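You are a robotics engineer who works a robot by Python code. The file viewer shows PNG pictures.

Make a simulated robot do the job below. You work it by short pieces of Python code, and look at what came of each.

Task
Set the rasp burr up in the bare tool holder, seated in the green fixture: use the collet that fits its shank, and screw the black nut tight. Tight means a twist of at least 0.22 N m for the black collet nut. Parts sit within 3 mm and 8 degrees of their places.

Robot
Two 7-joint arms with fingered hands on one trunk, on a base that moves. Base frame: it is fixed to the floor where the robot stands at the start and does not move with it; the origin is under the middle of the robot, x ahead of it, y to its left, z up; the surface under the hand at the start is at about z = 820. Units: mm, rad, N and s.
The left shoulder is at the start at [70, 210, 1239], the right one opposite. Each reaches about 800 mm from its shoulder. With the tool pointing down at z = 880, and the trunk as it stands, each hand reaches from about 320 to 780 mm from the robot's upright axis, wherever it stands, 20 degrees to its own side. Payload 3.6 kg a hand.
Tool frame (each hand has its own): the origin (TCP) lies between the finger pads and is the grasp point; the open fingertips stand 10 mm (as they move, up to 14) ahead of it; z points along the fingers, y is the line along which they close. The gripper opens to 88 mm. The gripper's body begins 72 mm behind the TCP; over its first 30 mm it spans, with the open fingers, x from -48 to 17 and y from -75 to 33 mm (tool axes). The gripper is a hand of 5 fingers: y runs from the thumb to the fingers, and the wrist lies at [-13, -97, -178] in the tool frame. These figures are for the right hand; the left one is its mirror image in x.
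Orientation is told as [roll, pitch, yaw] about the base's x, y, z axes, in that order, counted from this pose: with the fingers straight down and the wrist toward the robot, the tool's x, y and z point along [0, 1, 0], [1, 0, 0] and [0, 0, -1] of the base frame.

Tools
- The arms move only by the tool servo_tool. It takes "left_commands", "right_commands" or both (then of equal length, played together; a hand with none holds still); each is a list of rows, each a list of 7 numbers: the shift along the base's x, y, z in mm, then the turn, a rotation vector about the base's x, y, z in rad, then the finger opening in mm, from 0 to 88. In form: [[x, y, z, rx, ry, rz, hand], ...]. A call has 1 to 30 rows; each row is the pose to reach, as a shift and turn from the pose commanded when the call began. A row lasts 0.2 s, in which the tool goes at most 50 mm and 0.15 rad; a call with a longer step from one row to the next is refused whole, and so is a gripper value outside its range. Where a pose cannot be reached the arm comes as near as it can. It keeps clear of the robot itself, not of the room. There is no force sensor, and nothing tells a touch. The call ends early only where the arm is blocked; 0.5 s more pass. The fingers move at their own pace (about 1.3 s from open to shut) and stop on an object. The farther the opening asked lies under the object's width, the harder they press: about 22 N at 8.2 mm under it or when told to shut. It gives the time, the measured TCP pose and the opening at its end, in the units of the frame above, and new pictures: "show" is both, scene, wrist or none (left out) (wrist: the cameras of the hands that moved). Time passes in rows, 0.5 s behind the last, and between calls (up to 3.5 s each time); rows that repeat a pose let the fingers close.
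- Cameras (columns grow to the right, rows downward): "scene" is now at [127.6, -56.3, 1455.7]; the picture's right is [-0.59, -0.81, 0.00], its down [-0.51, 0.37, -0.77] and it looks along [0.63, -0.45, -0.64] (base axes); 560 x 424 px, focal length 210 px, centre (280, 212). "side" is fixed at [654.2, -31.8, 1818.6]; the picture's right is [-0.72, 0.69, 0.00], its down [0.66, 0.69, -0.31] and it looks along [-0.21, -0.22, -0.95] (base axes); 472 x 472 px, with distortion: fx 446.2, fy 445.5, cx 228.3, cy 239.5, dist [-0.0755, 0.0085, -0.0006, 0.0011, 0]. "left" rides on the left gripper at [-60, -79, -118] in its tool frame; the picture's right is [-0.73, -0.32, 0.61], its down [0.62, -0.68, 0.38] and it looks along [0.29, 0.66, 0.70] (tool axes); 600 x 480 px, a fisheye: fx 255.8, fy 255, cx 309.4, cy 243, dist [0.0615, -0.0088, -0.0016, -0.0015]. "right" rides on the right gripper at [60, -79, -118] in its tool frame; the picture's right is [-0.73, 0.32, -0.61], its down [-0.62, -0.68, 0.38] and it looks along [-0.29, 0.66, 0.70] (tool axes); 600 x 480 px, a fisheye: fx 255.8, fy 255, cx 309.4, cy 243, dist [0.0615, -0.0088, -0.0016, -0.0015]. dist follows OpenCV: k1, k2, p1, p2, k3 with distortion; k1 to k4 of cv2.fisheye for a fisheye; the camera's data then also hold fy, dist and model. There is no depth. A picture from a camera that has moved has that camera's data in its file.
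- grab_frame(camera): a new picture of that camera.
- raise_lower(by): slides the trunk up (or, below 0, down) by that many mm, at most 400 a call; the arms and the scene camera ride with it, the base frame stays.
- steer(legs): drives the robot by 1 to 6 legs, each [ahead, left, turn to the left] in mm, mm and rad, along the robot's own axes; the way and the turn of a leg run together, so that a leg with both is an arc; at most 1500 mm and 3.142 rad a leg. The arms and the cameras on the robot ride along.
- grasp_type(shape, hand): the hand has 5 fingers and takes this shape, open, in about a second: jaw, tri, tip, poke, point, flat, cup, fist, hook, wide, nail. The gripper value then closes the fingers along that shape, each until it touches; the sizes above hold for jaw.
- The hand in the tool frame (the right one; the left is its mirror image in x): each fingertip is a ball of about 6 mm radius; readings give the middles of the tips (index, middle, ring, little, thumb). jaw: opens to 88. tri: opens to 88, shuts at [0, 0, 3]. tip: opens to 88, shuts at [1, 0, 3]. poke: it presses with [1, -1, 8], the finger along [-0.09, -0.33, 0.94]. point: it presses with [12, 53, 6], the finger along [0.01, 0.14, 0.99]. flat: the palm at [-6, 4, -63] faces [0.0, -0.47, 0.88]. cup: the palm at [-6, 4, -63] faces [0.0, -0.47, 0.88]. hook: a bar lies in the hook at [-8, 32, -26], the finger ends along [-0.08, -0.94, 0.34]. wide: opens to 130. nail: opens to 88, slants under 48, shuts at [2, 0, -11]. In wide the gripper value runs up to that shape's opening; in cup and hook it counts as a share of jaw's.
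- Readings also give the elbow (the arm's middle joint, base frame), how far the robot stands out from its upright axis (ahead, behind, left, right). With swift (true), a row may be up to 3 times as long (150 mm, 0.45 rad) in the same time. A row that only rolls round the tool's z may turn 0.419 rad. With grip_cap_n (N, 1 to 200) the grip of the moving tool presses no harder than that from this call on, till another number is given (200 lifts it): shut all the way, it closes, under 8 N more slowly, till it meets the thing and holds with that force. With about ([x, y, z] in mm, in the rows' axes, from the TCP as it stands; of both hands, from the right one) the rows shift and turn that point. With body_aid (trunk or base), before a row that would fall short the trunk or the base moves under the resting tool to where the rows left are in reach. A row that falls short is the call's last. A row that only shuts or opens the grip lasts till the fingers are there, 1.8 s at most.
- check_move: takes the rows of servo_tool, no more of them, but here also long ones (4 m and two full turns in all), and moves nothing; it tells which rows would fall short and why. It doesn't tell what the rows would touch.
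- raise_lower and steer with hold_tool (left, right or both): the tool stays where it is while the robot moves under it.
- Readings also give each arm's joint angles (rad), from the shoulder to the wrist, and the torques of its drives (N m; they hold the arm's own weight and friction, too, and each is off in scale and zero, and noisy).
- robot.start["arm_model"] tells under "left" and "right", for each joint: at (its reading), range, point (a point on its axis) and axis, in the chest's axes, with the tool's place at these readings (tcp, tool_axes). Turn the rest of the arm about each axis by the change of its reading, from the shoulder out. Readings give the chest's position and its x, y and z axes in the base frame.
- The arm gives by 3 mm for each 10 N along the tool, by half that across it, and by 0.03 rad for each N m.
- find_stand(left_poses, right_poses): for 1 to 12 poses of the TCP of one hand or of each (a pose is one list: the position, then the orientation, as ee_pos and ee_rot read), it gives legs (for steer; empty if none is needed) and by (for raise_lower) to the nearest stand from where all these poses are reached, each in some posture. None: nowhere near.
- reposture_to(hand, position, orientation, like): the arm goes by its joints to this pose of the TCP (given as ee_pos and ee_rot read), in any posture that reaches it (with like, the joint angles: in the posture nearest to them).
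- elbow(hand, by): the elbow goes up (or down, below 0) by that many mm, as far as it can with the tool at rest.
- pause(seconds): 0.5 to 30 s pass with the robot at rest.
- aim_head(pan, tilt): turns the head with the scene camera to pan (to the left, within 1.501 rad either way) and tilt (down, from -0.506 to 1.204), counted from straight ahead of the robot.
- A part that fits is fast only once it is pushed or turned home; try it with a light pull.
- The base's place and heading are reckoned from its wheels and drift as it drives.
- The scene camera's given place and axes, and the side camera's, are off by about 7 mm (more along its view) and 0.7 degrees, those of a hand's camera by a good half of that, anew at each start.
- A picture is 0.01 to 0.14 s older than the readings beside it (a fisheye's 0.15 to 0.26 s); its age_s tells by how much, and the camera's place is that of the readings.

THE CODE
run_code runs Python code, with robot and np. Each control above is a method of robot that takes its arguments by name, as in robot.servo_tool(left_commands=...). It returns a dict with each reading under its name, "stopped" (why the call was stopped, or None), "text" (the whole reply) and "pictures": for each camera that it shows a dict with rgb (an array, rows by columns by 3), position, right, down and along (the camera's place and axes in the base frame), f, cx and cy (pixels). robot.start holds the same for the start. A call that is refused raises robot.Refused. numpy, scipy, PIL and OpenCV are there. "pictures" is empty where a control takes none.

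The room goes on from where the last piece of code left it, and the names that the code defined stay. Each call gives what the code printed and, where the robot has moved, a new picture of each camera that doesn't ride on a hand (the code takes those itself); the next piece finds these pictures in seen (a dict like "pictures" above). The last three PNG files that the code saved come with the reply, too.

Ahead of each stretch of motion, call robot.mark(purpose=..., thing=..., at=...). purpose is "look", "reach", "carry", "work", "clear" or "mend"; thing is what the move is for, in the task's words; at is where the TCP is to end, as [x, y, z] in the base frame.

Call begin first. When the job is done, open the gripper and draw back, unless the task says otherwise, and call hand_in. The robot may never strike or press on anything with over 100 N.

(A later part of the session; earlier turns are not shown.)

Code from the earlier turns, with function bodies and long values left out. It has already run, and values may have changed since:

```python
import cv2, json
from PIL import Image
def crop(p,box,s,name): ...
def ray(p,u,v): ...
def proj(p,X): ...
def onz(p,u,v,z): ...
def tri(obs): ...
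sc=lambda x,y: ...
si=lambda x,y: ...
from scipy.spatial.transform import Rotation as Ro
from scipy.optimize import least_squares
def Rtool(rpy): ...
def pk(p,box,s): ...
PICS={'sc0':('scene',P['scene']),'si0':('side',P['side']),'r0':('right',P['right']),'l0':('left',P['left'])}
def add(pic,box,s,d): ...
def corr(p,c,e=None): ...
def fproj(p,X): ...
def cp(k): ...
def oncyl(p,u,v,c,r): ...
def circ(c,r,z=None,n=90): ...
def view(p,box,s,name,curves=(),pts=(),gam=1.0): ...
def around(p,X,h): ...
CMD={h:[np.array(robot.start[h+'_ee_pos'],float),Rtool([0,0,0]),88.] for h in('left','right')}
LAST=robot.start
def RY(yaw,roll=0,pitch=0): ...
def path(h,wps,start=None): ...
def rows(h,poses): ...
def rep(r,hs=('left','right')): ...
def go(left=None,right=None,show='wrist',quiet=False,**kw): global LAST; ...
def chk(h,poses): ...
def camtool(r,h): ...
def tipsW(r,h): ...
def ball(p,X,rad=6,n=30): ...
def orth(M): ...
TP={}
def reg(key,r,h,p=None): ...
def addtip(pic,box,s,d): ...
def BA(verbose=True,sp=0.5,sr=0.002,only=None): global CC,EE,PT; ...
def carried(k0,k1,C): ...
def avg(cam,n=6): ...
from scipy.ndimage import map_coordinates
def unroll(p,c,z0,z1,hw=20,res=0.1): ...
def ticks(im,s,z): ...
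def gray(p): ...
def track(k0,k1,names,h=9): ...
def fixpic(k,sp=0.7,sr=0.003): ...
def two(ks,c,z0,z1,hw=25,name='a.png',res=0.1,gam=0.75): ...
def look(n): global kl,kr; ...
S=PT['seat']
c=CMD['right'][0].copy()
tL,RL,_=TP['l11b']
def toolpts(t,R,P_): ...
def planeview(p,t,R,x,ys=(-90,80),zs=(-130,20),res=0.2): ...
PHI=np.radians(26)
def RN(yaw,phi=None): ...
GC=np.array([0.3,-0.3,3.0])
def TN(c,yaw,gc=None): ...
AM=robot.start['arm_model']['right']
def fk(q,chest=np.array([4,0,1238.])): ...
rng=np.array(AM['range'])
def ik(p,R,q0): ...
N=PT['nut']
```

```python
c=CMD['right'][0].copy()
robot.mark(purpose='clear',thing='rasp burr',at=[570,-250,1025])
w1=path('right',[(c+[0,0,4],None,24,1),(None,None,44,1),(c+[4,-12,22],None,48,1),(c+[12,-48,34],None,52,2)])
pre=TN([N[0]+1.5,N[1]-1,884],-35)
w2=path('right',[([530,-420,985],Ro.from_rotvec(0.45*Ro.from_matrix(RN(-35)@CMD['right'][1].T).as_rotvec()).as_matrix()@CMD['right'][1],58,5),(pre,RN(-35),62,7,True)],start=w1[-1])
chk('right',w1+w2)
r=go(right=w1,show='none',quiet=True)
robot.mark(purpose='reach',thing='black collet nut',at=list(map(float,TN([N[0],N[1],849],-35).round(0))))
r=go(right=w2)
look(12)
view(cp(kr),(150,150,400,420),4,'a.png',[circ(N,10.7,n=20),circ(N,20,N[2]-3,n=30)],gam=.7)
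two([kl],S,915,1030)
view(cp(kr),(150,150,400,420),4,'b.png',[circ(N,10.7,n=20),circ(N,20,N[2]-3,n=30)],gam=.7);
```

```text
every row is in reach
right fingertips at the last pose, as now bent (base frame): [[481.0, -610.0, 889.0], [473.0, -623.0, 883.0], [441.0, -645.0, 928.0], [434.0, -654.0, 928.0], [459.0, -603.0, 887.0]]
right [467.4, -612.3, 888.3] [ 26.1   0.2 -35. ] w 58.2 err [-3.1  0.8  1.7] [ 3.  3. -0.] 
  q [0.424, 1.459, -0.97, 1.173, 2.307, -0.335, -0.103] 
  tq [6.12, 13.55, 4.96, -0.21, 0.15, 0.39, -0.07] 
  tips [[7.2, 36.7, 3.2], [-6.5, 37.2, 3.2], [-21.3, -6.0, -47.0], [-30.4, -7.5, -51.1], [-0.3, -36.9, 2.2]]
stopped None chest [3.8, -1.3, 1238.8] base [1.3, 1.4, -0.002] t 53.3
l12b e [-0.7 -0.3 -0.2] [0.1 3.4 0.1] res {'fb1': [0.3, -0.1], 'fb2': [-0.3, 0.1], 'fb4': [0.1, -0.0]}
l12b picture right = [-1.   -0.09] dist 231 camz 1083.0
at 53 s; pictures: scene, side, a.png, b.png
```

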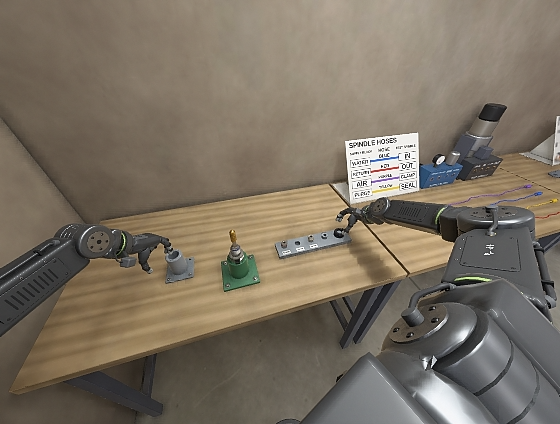

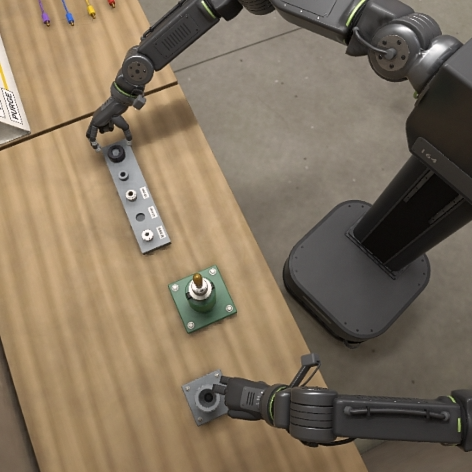

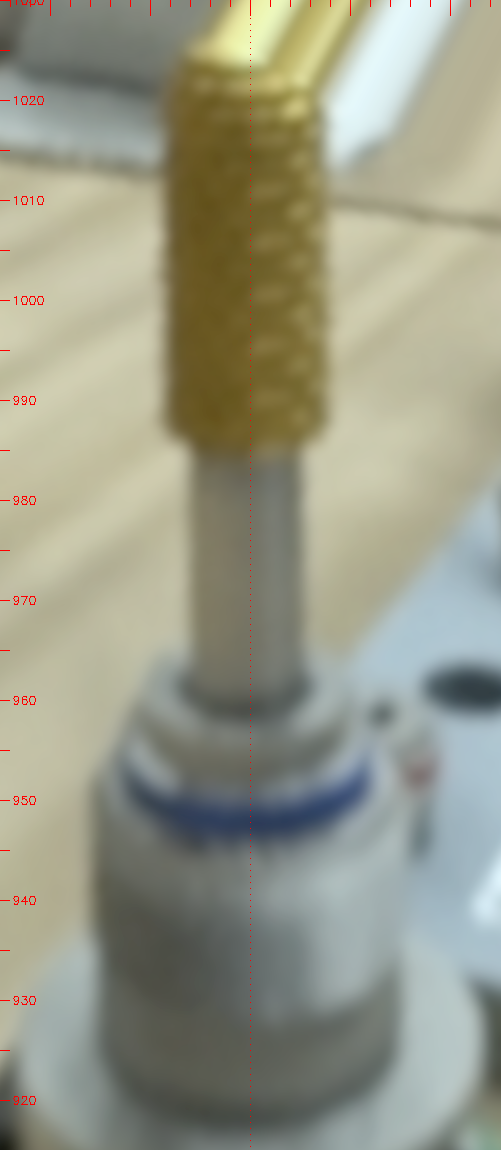

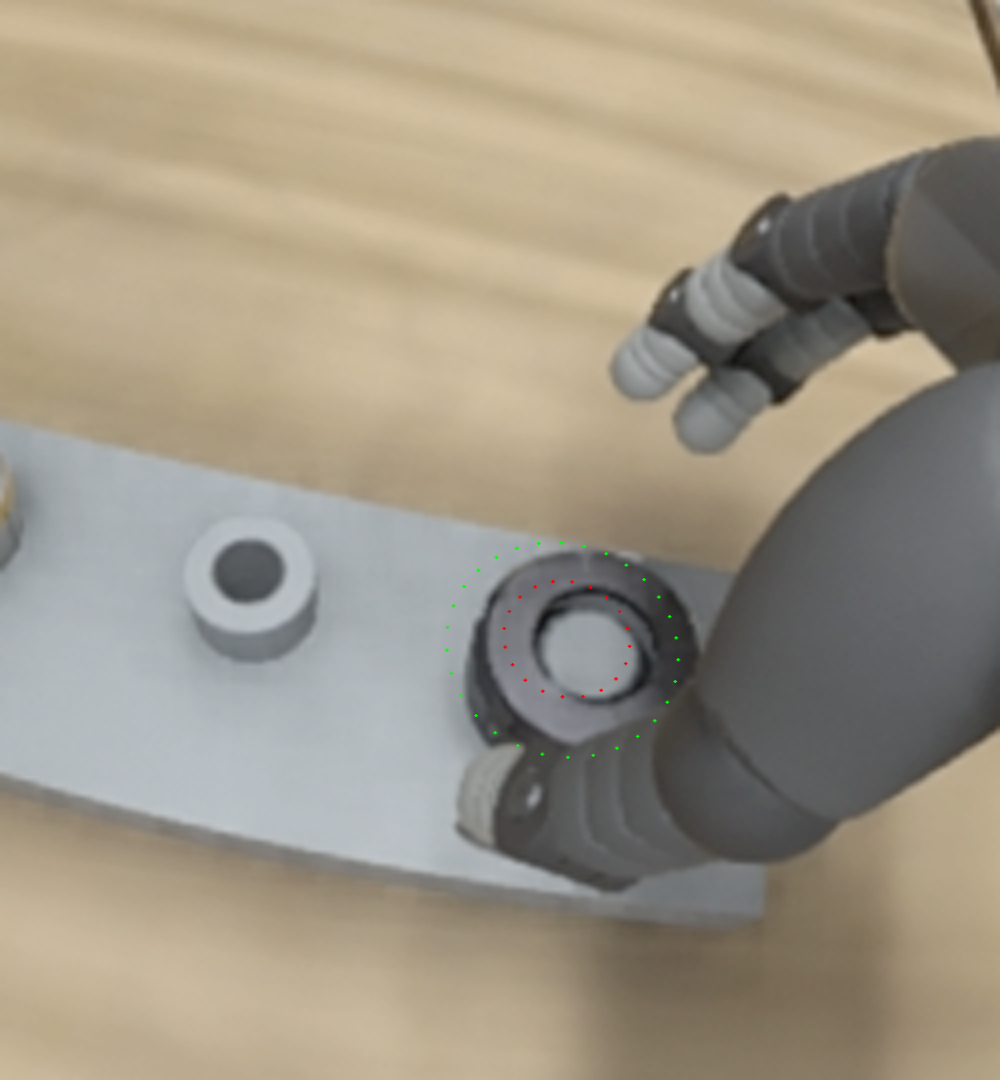

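```python
add('r12',(150,150),4,dict(nut=(594,645),bb=(249,570)))
addtip('r12',(150,150),4,{0:(644,368),1:(707,420)})
BA(only=['bb','nut','c3','seat','L3'])
N=PT['nut']
cs=[circ(N,10.7,n=20),circ(N,17.7,n=30),circ(N,20,N[2]-3,n=30),circ(N,20,837,n=30)]
Image.fromarray(np.hstack([view(cp(k),around(cp(k),N,40),8,None,cs,gam=.6) for k in('r6','r12')])).save('a.png')
print(onz(cp('r12'),*pk(None,(150,150),4)(594,645),858.5),TP['r12'][0]+EE['r12'][:3])
```

```text
scene [ 4.7  0.4 -0.4] [-2.2  8.9  1.4] sd [2.9 3.  1.8]
side [-0.2 -3.5  3.2] [ 6.9  8.7 -7.3] sd [3.  3.2 1.9]
left [ 1.9 -0.7  0.1] [-4.8 -1.4  1.7] sd [0.5 0.4 0.8]
right [0.4 0.8 5.5] [-3.9  1.2  2.3] sd [0.4 0.4 0.9]
L3 [ 484.4 -489.   836.6] [0.8 0.6 1.4]
bb [ 493.3 -556.6  851. ] [0.9 0.7 1.4]
c3 [ 513.1 -499.1  859.3] [0.8 0.5 1.2]
nut [ 469.  -613.4  855.6] [1.  1.2 2.2]
seat [ 555.2 -207.4  952.8] [0.6 0.4 0.7]
sc0 rms 0.31 e [-0. -0. -0.] [-0.1  0.3 -0.6] []
si0 rms 0.19 e [-0. -0.  0.] [0.1 0.9 0.3] []
r0 rms 0.23 e [-0.3 -0.2  0.7] [ 0.4 -1.1 -0. ] []
l0 rms 0.32 e [-0.1  0.2 -0.1] [ 0.5 -1.1  0.7] [('kn', [0.3, 1.0])]
l1 rms 0.11 e [ 0.3 -0.4 -0. ] [-1.1 -0.5 -1.2] []
l2 rms 0.09 e [-0.   0.2  0.1] [1.1 0.  0.3] []
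l3 rms 0.23 e [-0.2 -0.2 -0.1] [-0.9  1.5 -0.2] []
l4 rms 0.27 e [ 1.   0.2 -0. ] [ 0.7 -2.7  1.6] []
l5 rms 0.2 e [-0.2 -0.4  0.6] [-1.1 -1.3  0.4] []
l6 rms 0.12 e [-0.  -0.3  0.4] [-1.6 -0.2  0.2] []
l7 rms 0.12 e [-0.3 -0.4  0.3] [-3.7  1.  -0.9] []
r1 rms 0.24 e [ 0.4  0.2 -1.3] [-1.3 -0.6  1. ] []
r3 rms 0.49 e [ 0.8 -0.1  0. ] [ 0.3 -1.2 -2.6] [('kn', [1.3, -0.6])]
l8 rms 0.13 e [ 0.2  0.1 -0.1] [ 0.1 -0.3 -0.2] []
l4b rms 0.06 e [-0.   0.1 -0.1] [ 0.9  0.2 -0.1] []
l5b rms 0.05 e [-0.   0.2 -0.1] [ 1.1  0.3 -0.1] []
r6 rms 0.19 e [-0.9 -0.7  0.2] [-1.6  2.5 -1.6] []
l8b rms 0.07 e [ 0.   0.3 -0.3] [2.2 0.1 0.3] []
l9b rms 0.05 e [-0.1  0.1 -0.1] [ 0.8  0.5 -0.1] []
l10b rms 0.05 e [-0.1  0.2 -0.1] [ 1.1  0.4 -0.1] []
l11b rms 0.12 e [ 0.3  0.  -0.2] [ 0.9 -1.1  0.9] []
r12 rms 0.18 e [0.3 1.6 0. ] [ 2.4 -0.7  1.8] []
l12b rms 0.19 e [-0.6 -0.2  0. ] [-0.6  2.4 -1. ] []
tips r0 [[-0.2, 0.2], [0.2, -0.1], [0.1, 0.0], [1.5, -0.5]]
tips l0 [[-0.5, 0.3], [0.9, -1.3], [0.7, 1.1], [-0.6, -0.4]]
tips l1 [[-1.5, 0.4], [0.3, -0.5]]
tips r1 [[-0.1, -0.9], [0.1, -0.7]]
tips r6 [[1.0, 0.9], [-0.3, -0.1]]
tips r12 [[0.2, 0.5], [-0.7, -0.5]]
[ 467.758 -612.568  858.5  ] [ 467.441 -610.036  888.756]
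at 53 s; pictures: a.png
```

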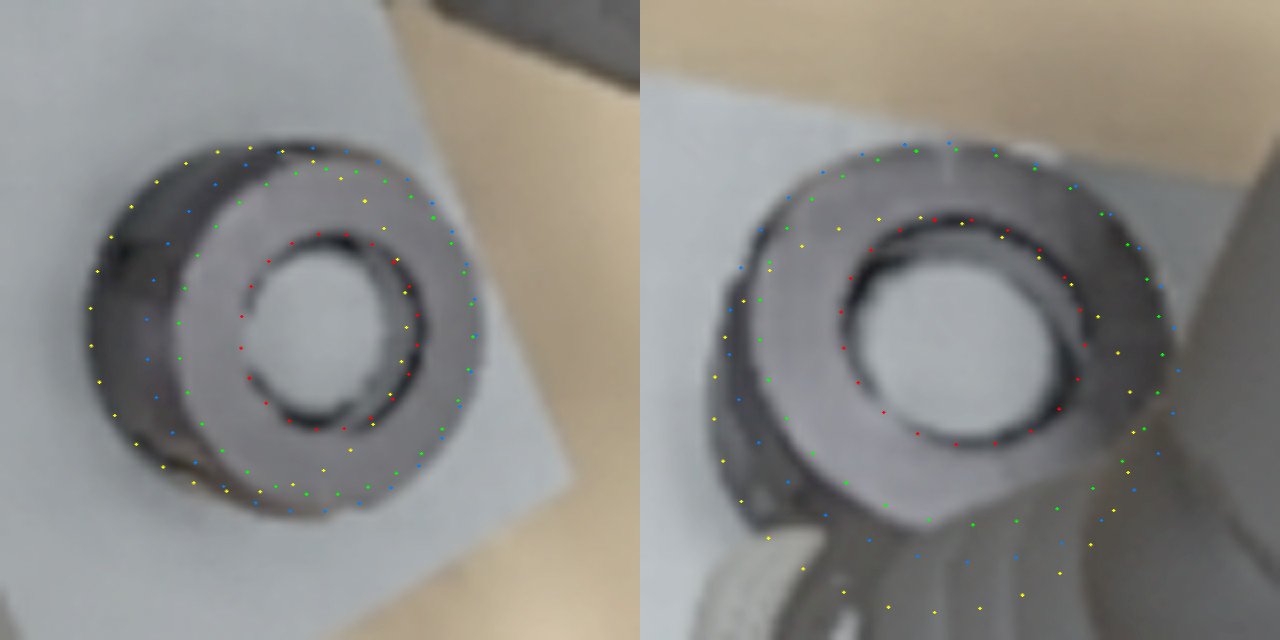

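```python
c=CMD['right'][0].copy()
r=go(right=path('right',[(c+[0.5,-4,-14],None,56,2),(c+[0.5,-4,-39],None,52,3,True),(None,None,0,1),(None,None,0,1)]),grip_cap_n=12)
reg('r13',r,'right',avg('right',2))
view(cp('r13'),(200,220,380,400),6,'a.png',cs,gam=.6);
```

```text
right [469.0, -615.3, 851.3] [ 25.9  -0.3 -35.1] w 38.3 err [-2.   1.8  3.7] [-4. -3. -1.] 
  q [0.372, 1.337, -0.901, 1.026, 2.374, -0.353, -0.26] 
  tq [3.6, 11.66, 2.58, 0.21, -0.15, -0.41, -0.06] 
  tips [[8.0, 24.1, 2.5], [-7.2, 22.9, 3.1], [-21.3, -6.0, -47.0], [-30.4, -7.5, -51.1], [0.0, -28.4, 3.0]]
stopped None chest [2.9, -1.5, 1239.2] base [1.3, 1.4, -0.002] t 56.2
at 56 s; pictures: scene, side, a.png
```

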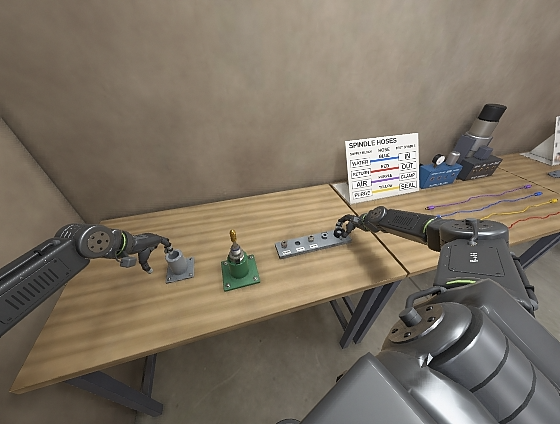

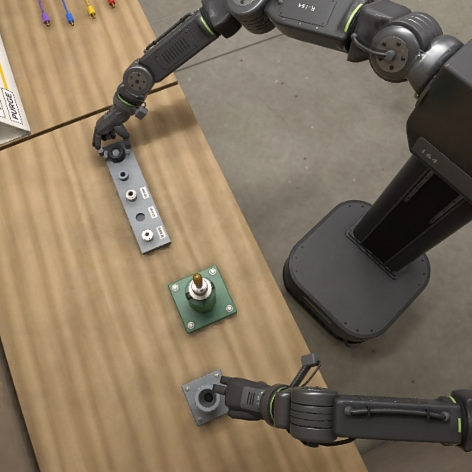

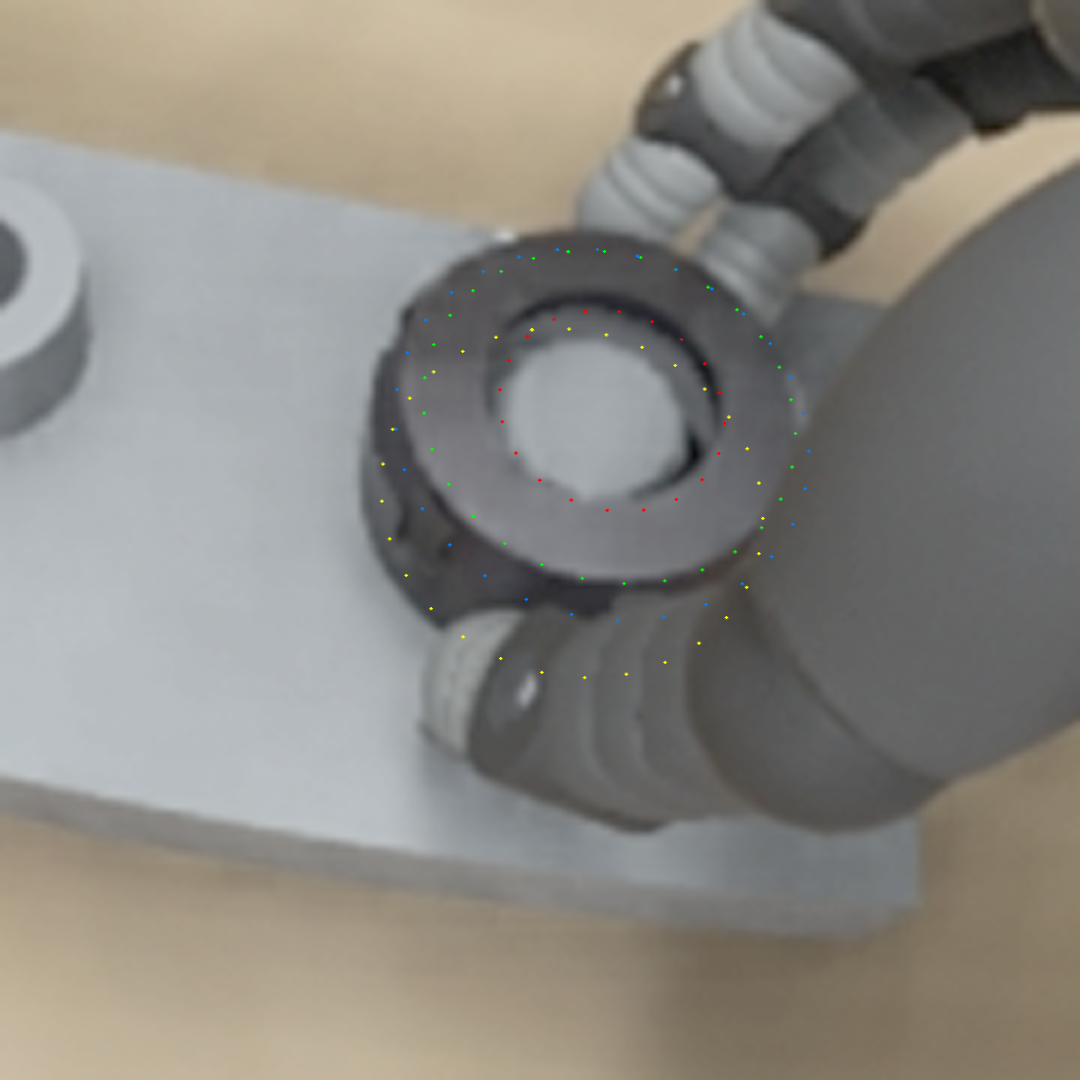

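```python
S=PT['seat']
c=CMD['right'][0].copy()
def carry(y):
    return path('right',[(c+[0,0,8],None,0,1),(c+[0,0,34],None,0,2),(c+[4,14,70],RN(-31),0,1),(TN([530,-380,1030],y*0.55-35*0.45),RN(y*0.55-35*0.45),0,7),(TN([553,-250,1058],y-6),RN(y-6),0,5),(TN([S[0]+1.5,S[1]-0.5,1052],y),RN(y),0,3,True)])
for y in(55,45,35):
    w=carry(y); chk('right',w+[(TN([S[0],S[1],z],y),RN(y),0) for z in(1020,990,960)])
    q=np.array(LAST['right_joint angles'])
    for p_,R_,_ in w: q,e=ik(p_,R_,q)
    print(y,q.round(2),round(e,1))
```

```text
every row is in reach
right fingertips at the last pose, as now bent (base frame): [[562.0, -182.0, 965.0], [572.0, -191.0, 958.0], [584.0, -235.0, 997.0], [592.0, -241.0, 998.0], [538.0, -229.0, 961.0]]
55 [ 1.21  0.79 -1.04  1.23  1.94 -1.4  -0.47] 0.0
every row is in reach
right fingertips at the last pose, as now bent (base frame): [[566.0, -184.0, 965.0], [575.0, -195.0, 958.0], [579.0, -239.0, 997.0], [585.0, -247.0, 998.0], [534.0, -226.0, 961.0]]
45 [ 1.1   0.84 -0.9   1.37  1.82 -1.32 -0.26] 0.0
every row is in reach
right fingertips at the last pose, as now bent (base frame): [[569.0, -187.0, 965.0], [576.0, -198.0, 958.0], [572.0, -243.0, 997.0], [578.0, -252.0, 998.0], [531.0, -222.0, 961.0]]
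35 [ 1.05  0.91 -0.89  1.5   1.73 -1.2  -0.05] 0.0
at 56 s; pictures: scene, side
```

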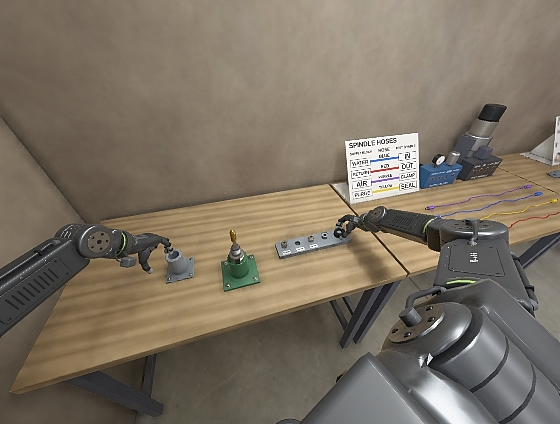

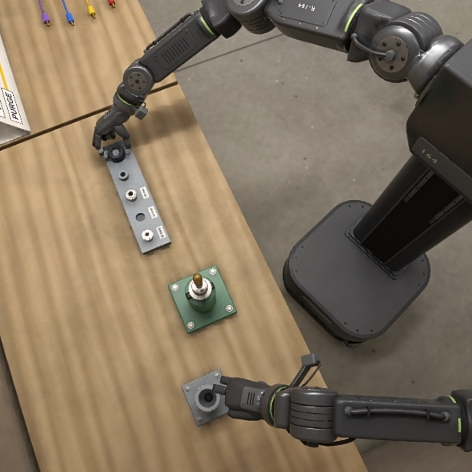

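```python
Y0=48
w=carry(Y0)
robot.mark(purpose='carry',thing='black collet nut',at=list(map(float,TN([S[0],S[1],960],Y0).round(0))))
r=go(right=w[:3])
reg('r14',r,'right',avg('right',2))
view(cp('r14'),(200,220,380,400),6,'a.png',[carried('r13','r14',x) for x in cs],gam=.6);
```

```text
right [470.2, -615.4, 882.0] [ 25.9   0.2 -35. ] w 33.7 err [-0.8  1.7  0.4] [ 0.  3. -0.] 
  q [0.41, 1.428, -0.939, 1.126, 2.302, -0.354, -0.127] 
  tq [5.7, 14.05, 5.64, -0.24, 0.27, 0.39, -0.05] 
  tips [[7.0, 22.6, 3.3], [-7.8, 21.7, 2.9], [-21.2, -5.4, -53.9], [-30.2, -6.1, -57.3], [-0.7, -25.5, 3.5]]
stopped None chest [4.5, -3.4, 1239.2] base [1.3, 1.4, -0.002] t 57.4
at 57 s; pictures: scene, side, a.png
```

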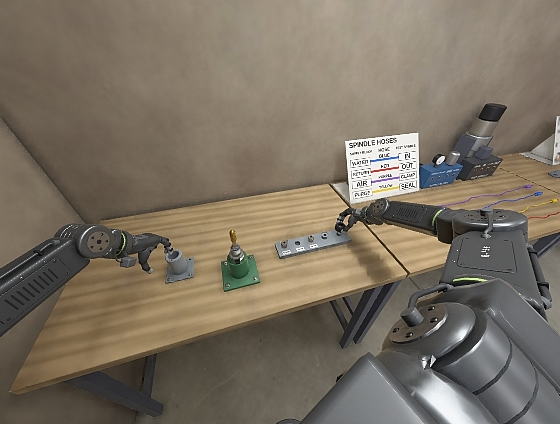

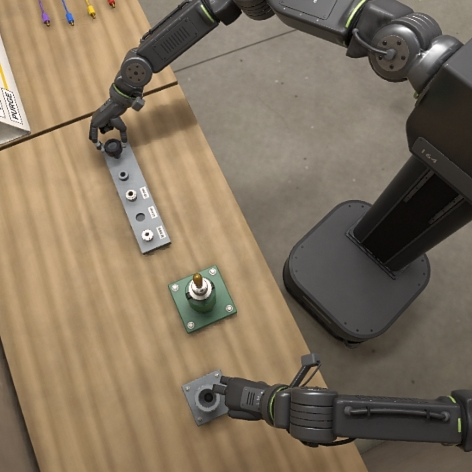

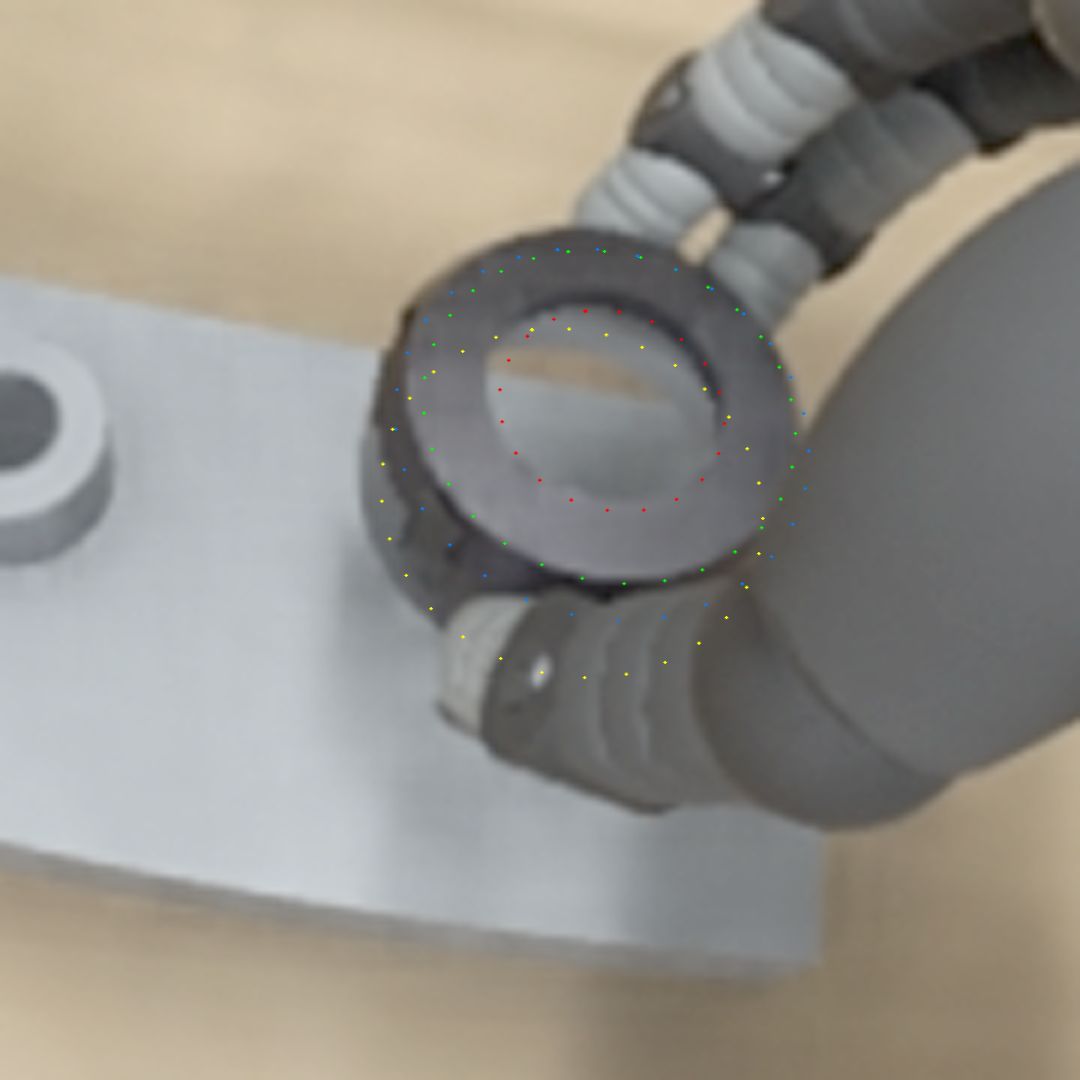

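```python
r=go(right=w[3:])
look(15)
view(cp(kr),(150,200,400,450),4.4,'a.png',[circ(S,15,n=30),circ(S,8,1019.5,n=20),circ(S,8,986,n=20)],gam=.6)
ps=dict(cp('sc0'));ps['rgb']=avg('scene',3)['rgb']
view(ps,around(ps,[S[0],S[1],1020],40),12,'b.png',gam=.7);
```

```text
right [555.8, -208.3, 1056.0] [26.3  0.2 48. ] w 33.5 err [-2.2  0.4  1.4] [ 1.  6. -1.] 
  q [1.258, 0.887, -1.15, 1.363, 1.977, -1.251, -0.326] 
  tq [13.65, 2.91, 6.14, 1.83, 0.63, 0.33, -0.03] 
  tips [[7.0, 22.6, 3.3], [-7.8, 21.7, 2.9], [-21.2, -4.1, -54.8], [-31.6, -5.0, -59.0], [-1.3, -24.6, 2.0]]
stopped None chest [4.7, -0.2, 1237.3] base [1.3, 1.4, -0.002] t 61.2
l15b e [-0.5 -0.1 -0.3] [ 0.5  2.9 -0.1] res {'fb1': [0.1, 0.0], 'fb2': [-0.2, 0.0], 'fb4': [0.2, -0.0]}
at 61 s; pictures: scene, side, a.png, b.png
```

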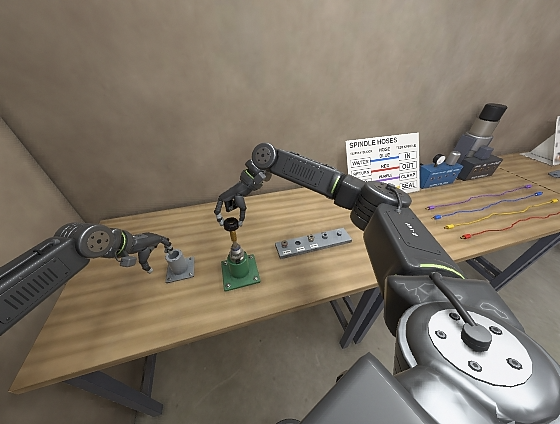

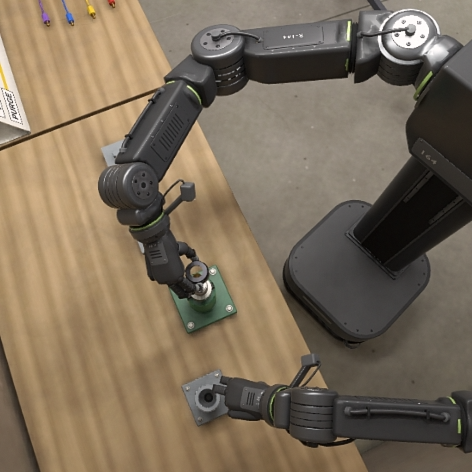

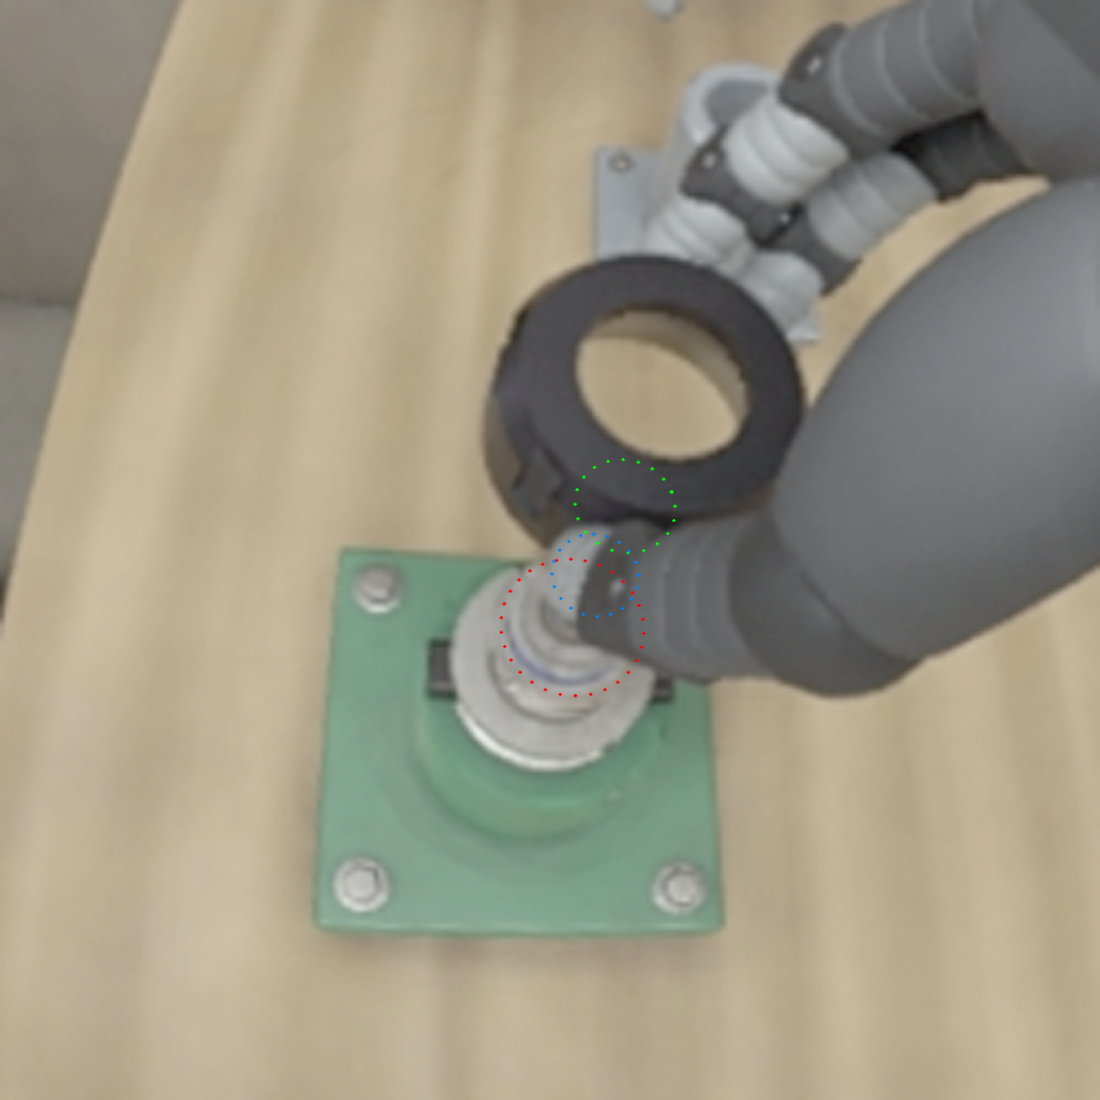

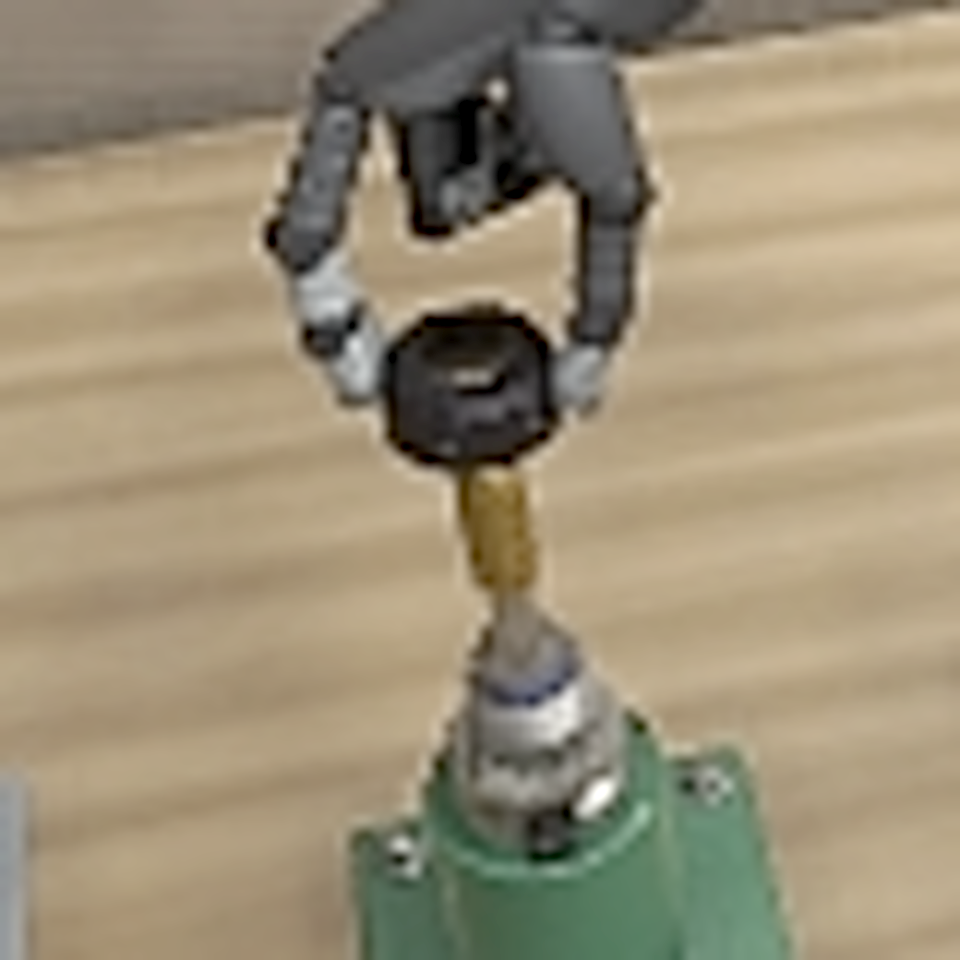

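```python
add('r15',(150,200),4.4,dict(fb1=(377,586),fb2=(362,883),fb3=(680,886),sb2=(620,160)))
BA(False);print(EE['r15'],CC['right'],PT['seat']);S=PT['seat']
def ring(c,n,r,t):
    n=n/np.linalg.norm(n);a=np.cross([0,1.,0],n);a/=np.linalg.norm(a);b=np.cross(n,a);return c+r*(np.outer(np.cos(t),a)+np.outer(np.sin(t),b))
def edges(p,c,n,r,t,sign,w=4):
    g=cv2.GaussianBlur(gray(p),(0,0),0.6);uv=fproj(p,ring(c,n,r,t));uo=fproj(p,ring(c,n,r+.1,t));ut=fproj(p,ring(c,n,r,t+.01))-uv
    nn=np.stack([ut[:,1],-ut[:,0]],1);nn/=np.linalg.norm(nn,axis=1)[:,None];nn*=np.sign(((uo-uv)*nn).sum(1))[:,None]
    s=np.arange(-w,w+.01,.1);out=[]
    for u,m in zip(uv,nn):
        v=map_coordinates(g,[u[1]+s*m[1],u[0]+s*m[0]],order=3);d=np.gradient(v)*sign*10;i=np.argmax(d)
        if 0<i<len(s)-1 and d[i]>6: out.append(u+s[i]*m)
    return np.array(out)
def ringres(p,E,c,n,r):
    n=n/np.linalg.norm(n);o=p['position'];D=np.array([ray(p,*e)[1] for e in E]) if E.shape[1]==2 else E
    X=o+D*(((c-o)@n)/(D@n))[:,None];return np.linalg.norm(X-c,axis=1)-r
p=cp('r15');c0=onz(p,*pk(None,(150,200),4.4)(663,382),1065);n0=np.array([0,0,1.])
t=np.linspace(0,2*np.pi,72,endpoint=False)
E1=edges(p,c0,n0,11,t,-1);E2=edges(p,c0,n0,18.5,t,1,3)
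im=view(p,(250,245,345,340),11,None,gam=.6)
for E,col in((E1,(255,0,0)),(E2,(0,255,0))):
    for e in E: cv2.circle(im,tuple(((e-[250,245]+.5)*11).astype(int).tolist()),2,col,-1)
Image.fromarray(im).save('a.png')
pS=dict(cp('si0'));pS['rgb']=avg('side',4)['rgb']
view(pS,around(pS,[S[0],S[1],1020],30),16,'b.png',[circ(S,11,1065,n=24),circ(S,18.5,1065,n=24),circ(S,23,926,n=24)],gam=.7)
PICS['sc15']=('scene',robot.grab_frame(camera='scene')['pictures']['scene']);PICS['sc15'][1]['rgb']=ps['rgb']
track('sc0','sc15',['fb1','fb2','fb3','fb4','sb1','sb2','L1','L2','L3'],h=4);fixpic('sc15')
two(['sc15','r15'],S,930,1090,hw=35,name='c.png',res=.15)
print(c0)
```

```text
[ 0.248  0.235  0.021  0.001 -0.001 -0.002] [ 0.224  1.062  5.877 -0.003  0.002  0.003] [ 555.289 -207.496  952.624]
fail fb1
low fb2 0.8470753569354473
low fb4 0.7369459771218592
low sb1 0.754496526913796
low sb2 0.7437311725568422
sc15 e [-0.1  0.1  0.1] [ 0.5  0.1 -0.5] res {'fb3': [-0.2, -0.2], 'L1': [0.1, 0.3], 'L2': [-0.1, 0.1], 'L3': [0.2, -0.2]}
sc15 picture right = [-0.33 -0.95] dist 454 camz 1453.0
r15 picture right = [ 0.74 -0.67] dist 75 camz 1183.0
[ 551.985 -208.608 1065.   ]
at 61 s; pictures: a.png, b.png, c.png
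```

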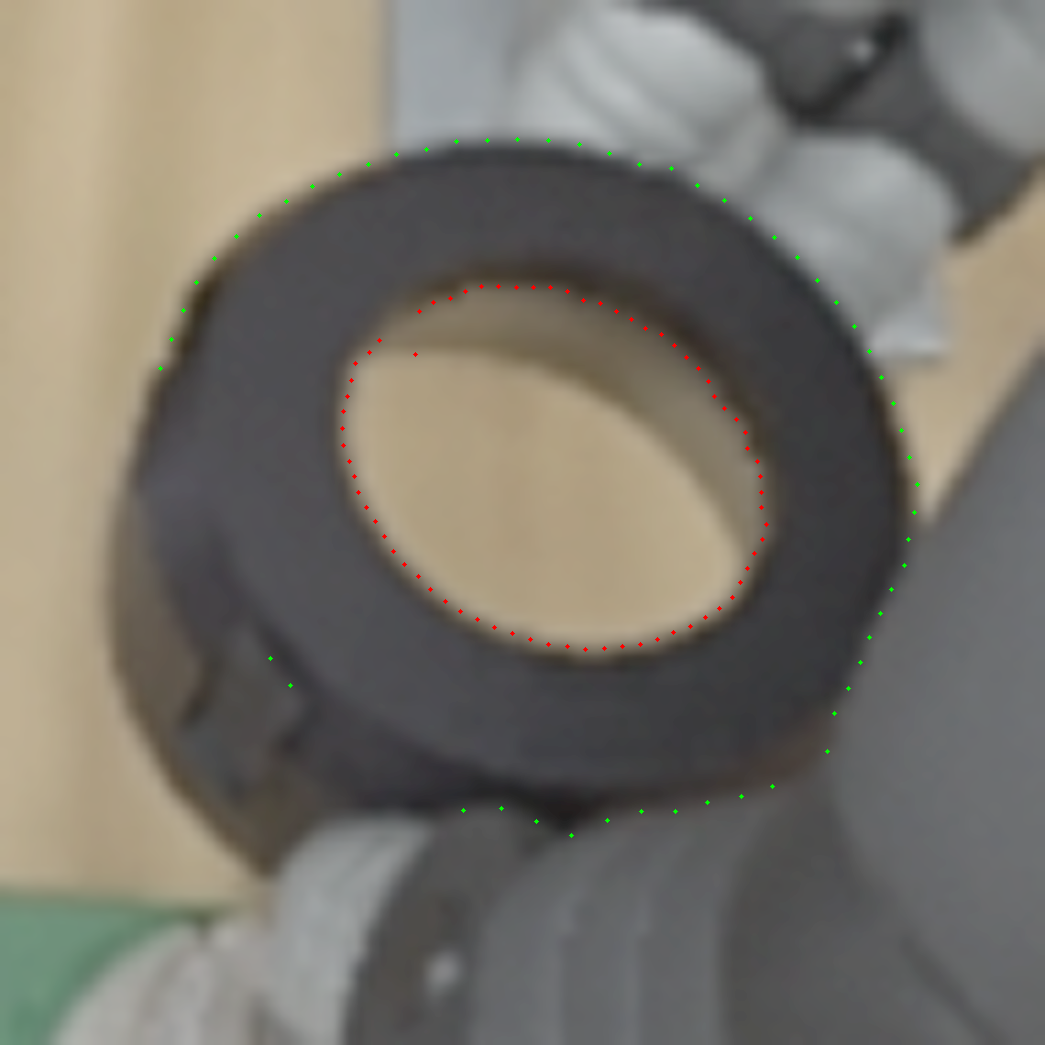

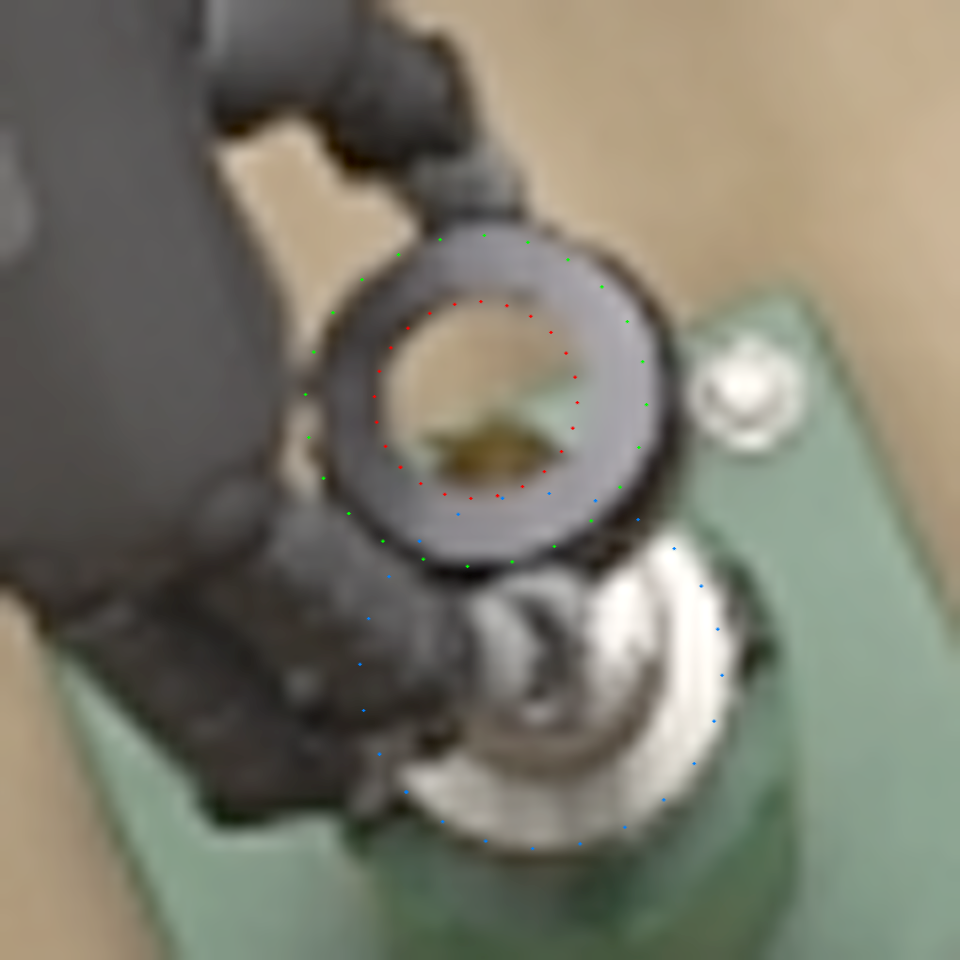

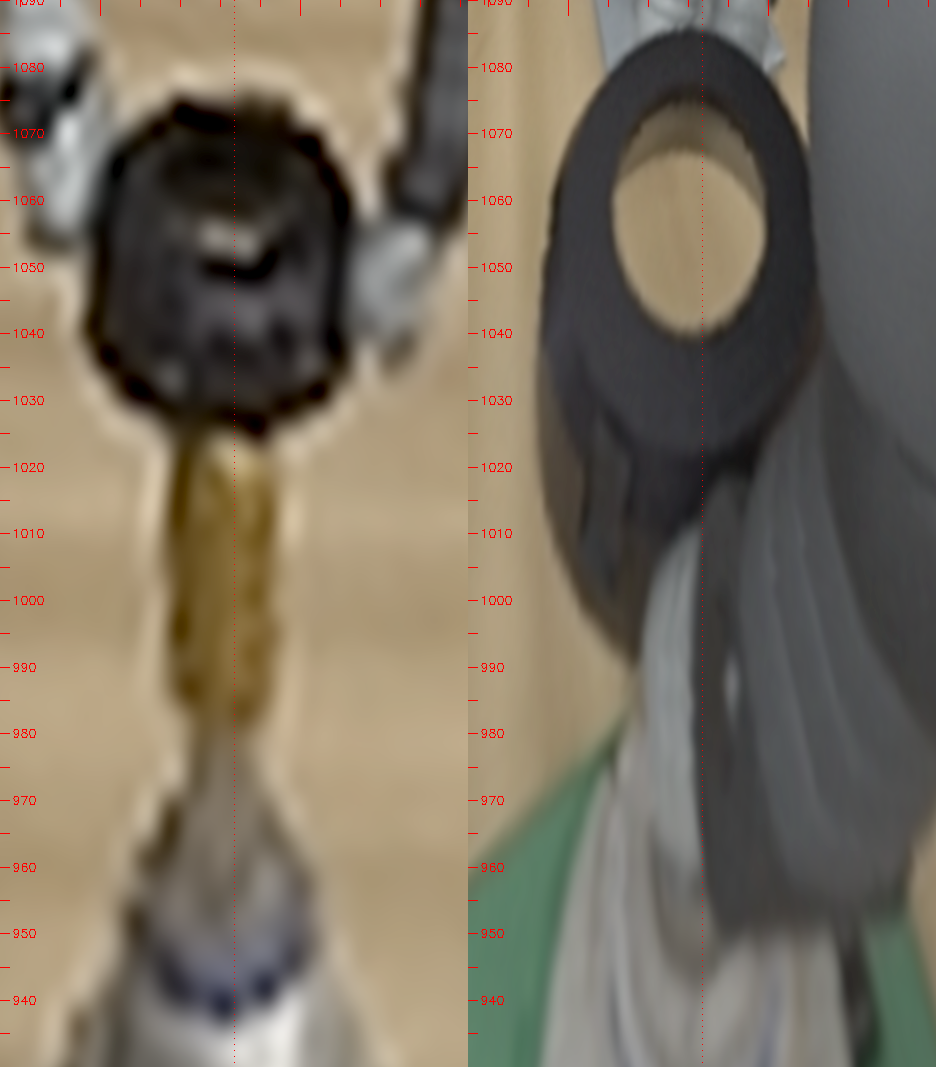

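```python
c=CMD['right'][0].copy()
r=go(right=path('right',[(c+[1.7,-1.0,-12],None,0,2),(c+[1.7,-1.0,-48],None,0,6)]))
look(16)
two([kr,kl],S,935,1045,hw=32,res=.11,gam=.6)
view(cp(kr),(150,200,400,450),4.4,'b.png',gam=.6);
```

```text
right [558.0, -208.6, 1008.4] [26.4  0.1 47.9] w 33.5 err [-1.7  1.1  1.8] [ 3.  5. -2.] 
  q [1.168, 0.864, -1.15, 1.323, 1.96, -1.192, -0.403] 
  tq [12.9, 3.22, 6.3, 2.18, 0.52, 0.31, -0.07] 
  tips [[7.0, 22.6, 3.3], [-7.8, 21.7, 2.9], [-21.2, -4.1, -54.8], [-31.6, -5.0, -59.0], [-1.3, -24.6, 2.0]]
stopped None chest [4.7, -0.2, 1237.4] base [1.3, 1.4, -0.002] t 63.1
l16b e [-0.5 -0.2 -0. ] [-0.7  2.9 -0.5] res {'fb1': [0.1, -0.0], 'fb2': [-0.1, 0.0], 'fb4': [0.1, 0.0]}
r16 picture right = [ 0.76 -0.65] dist 74 camz 1136.0
l16b picture right = [-1.   -0.09] dist 231 camz 1083.0
at 63 s; pictures: scene, side, a.png, b.png
```

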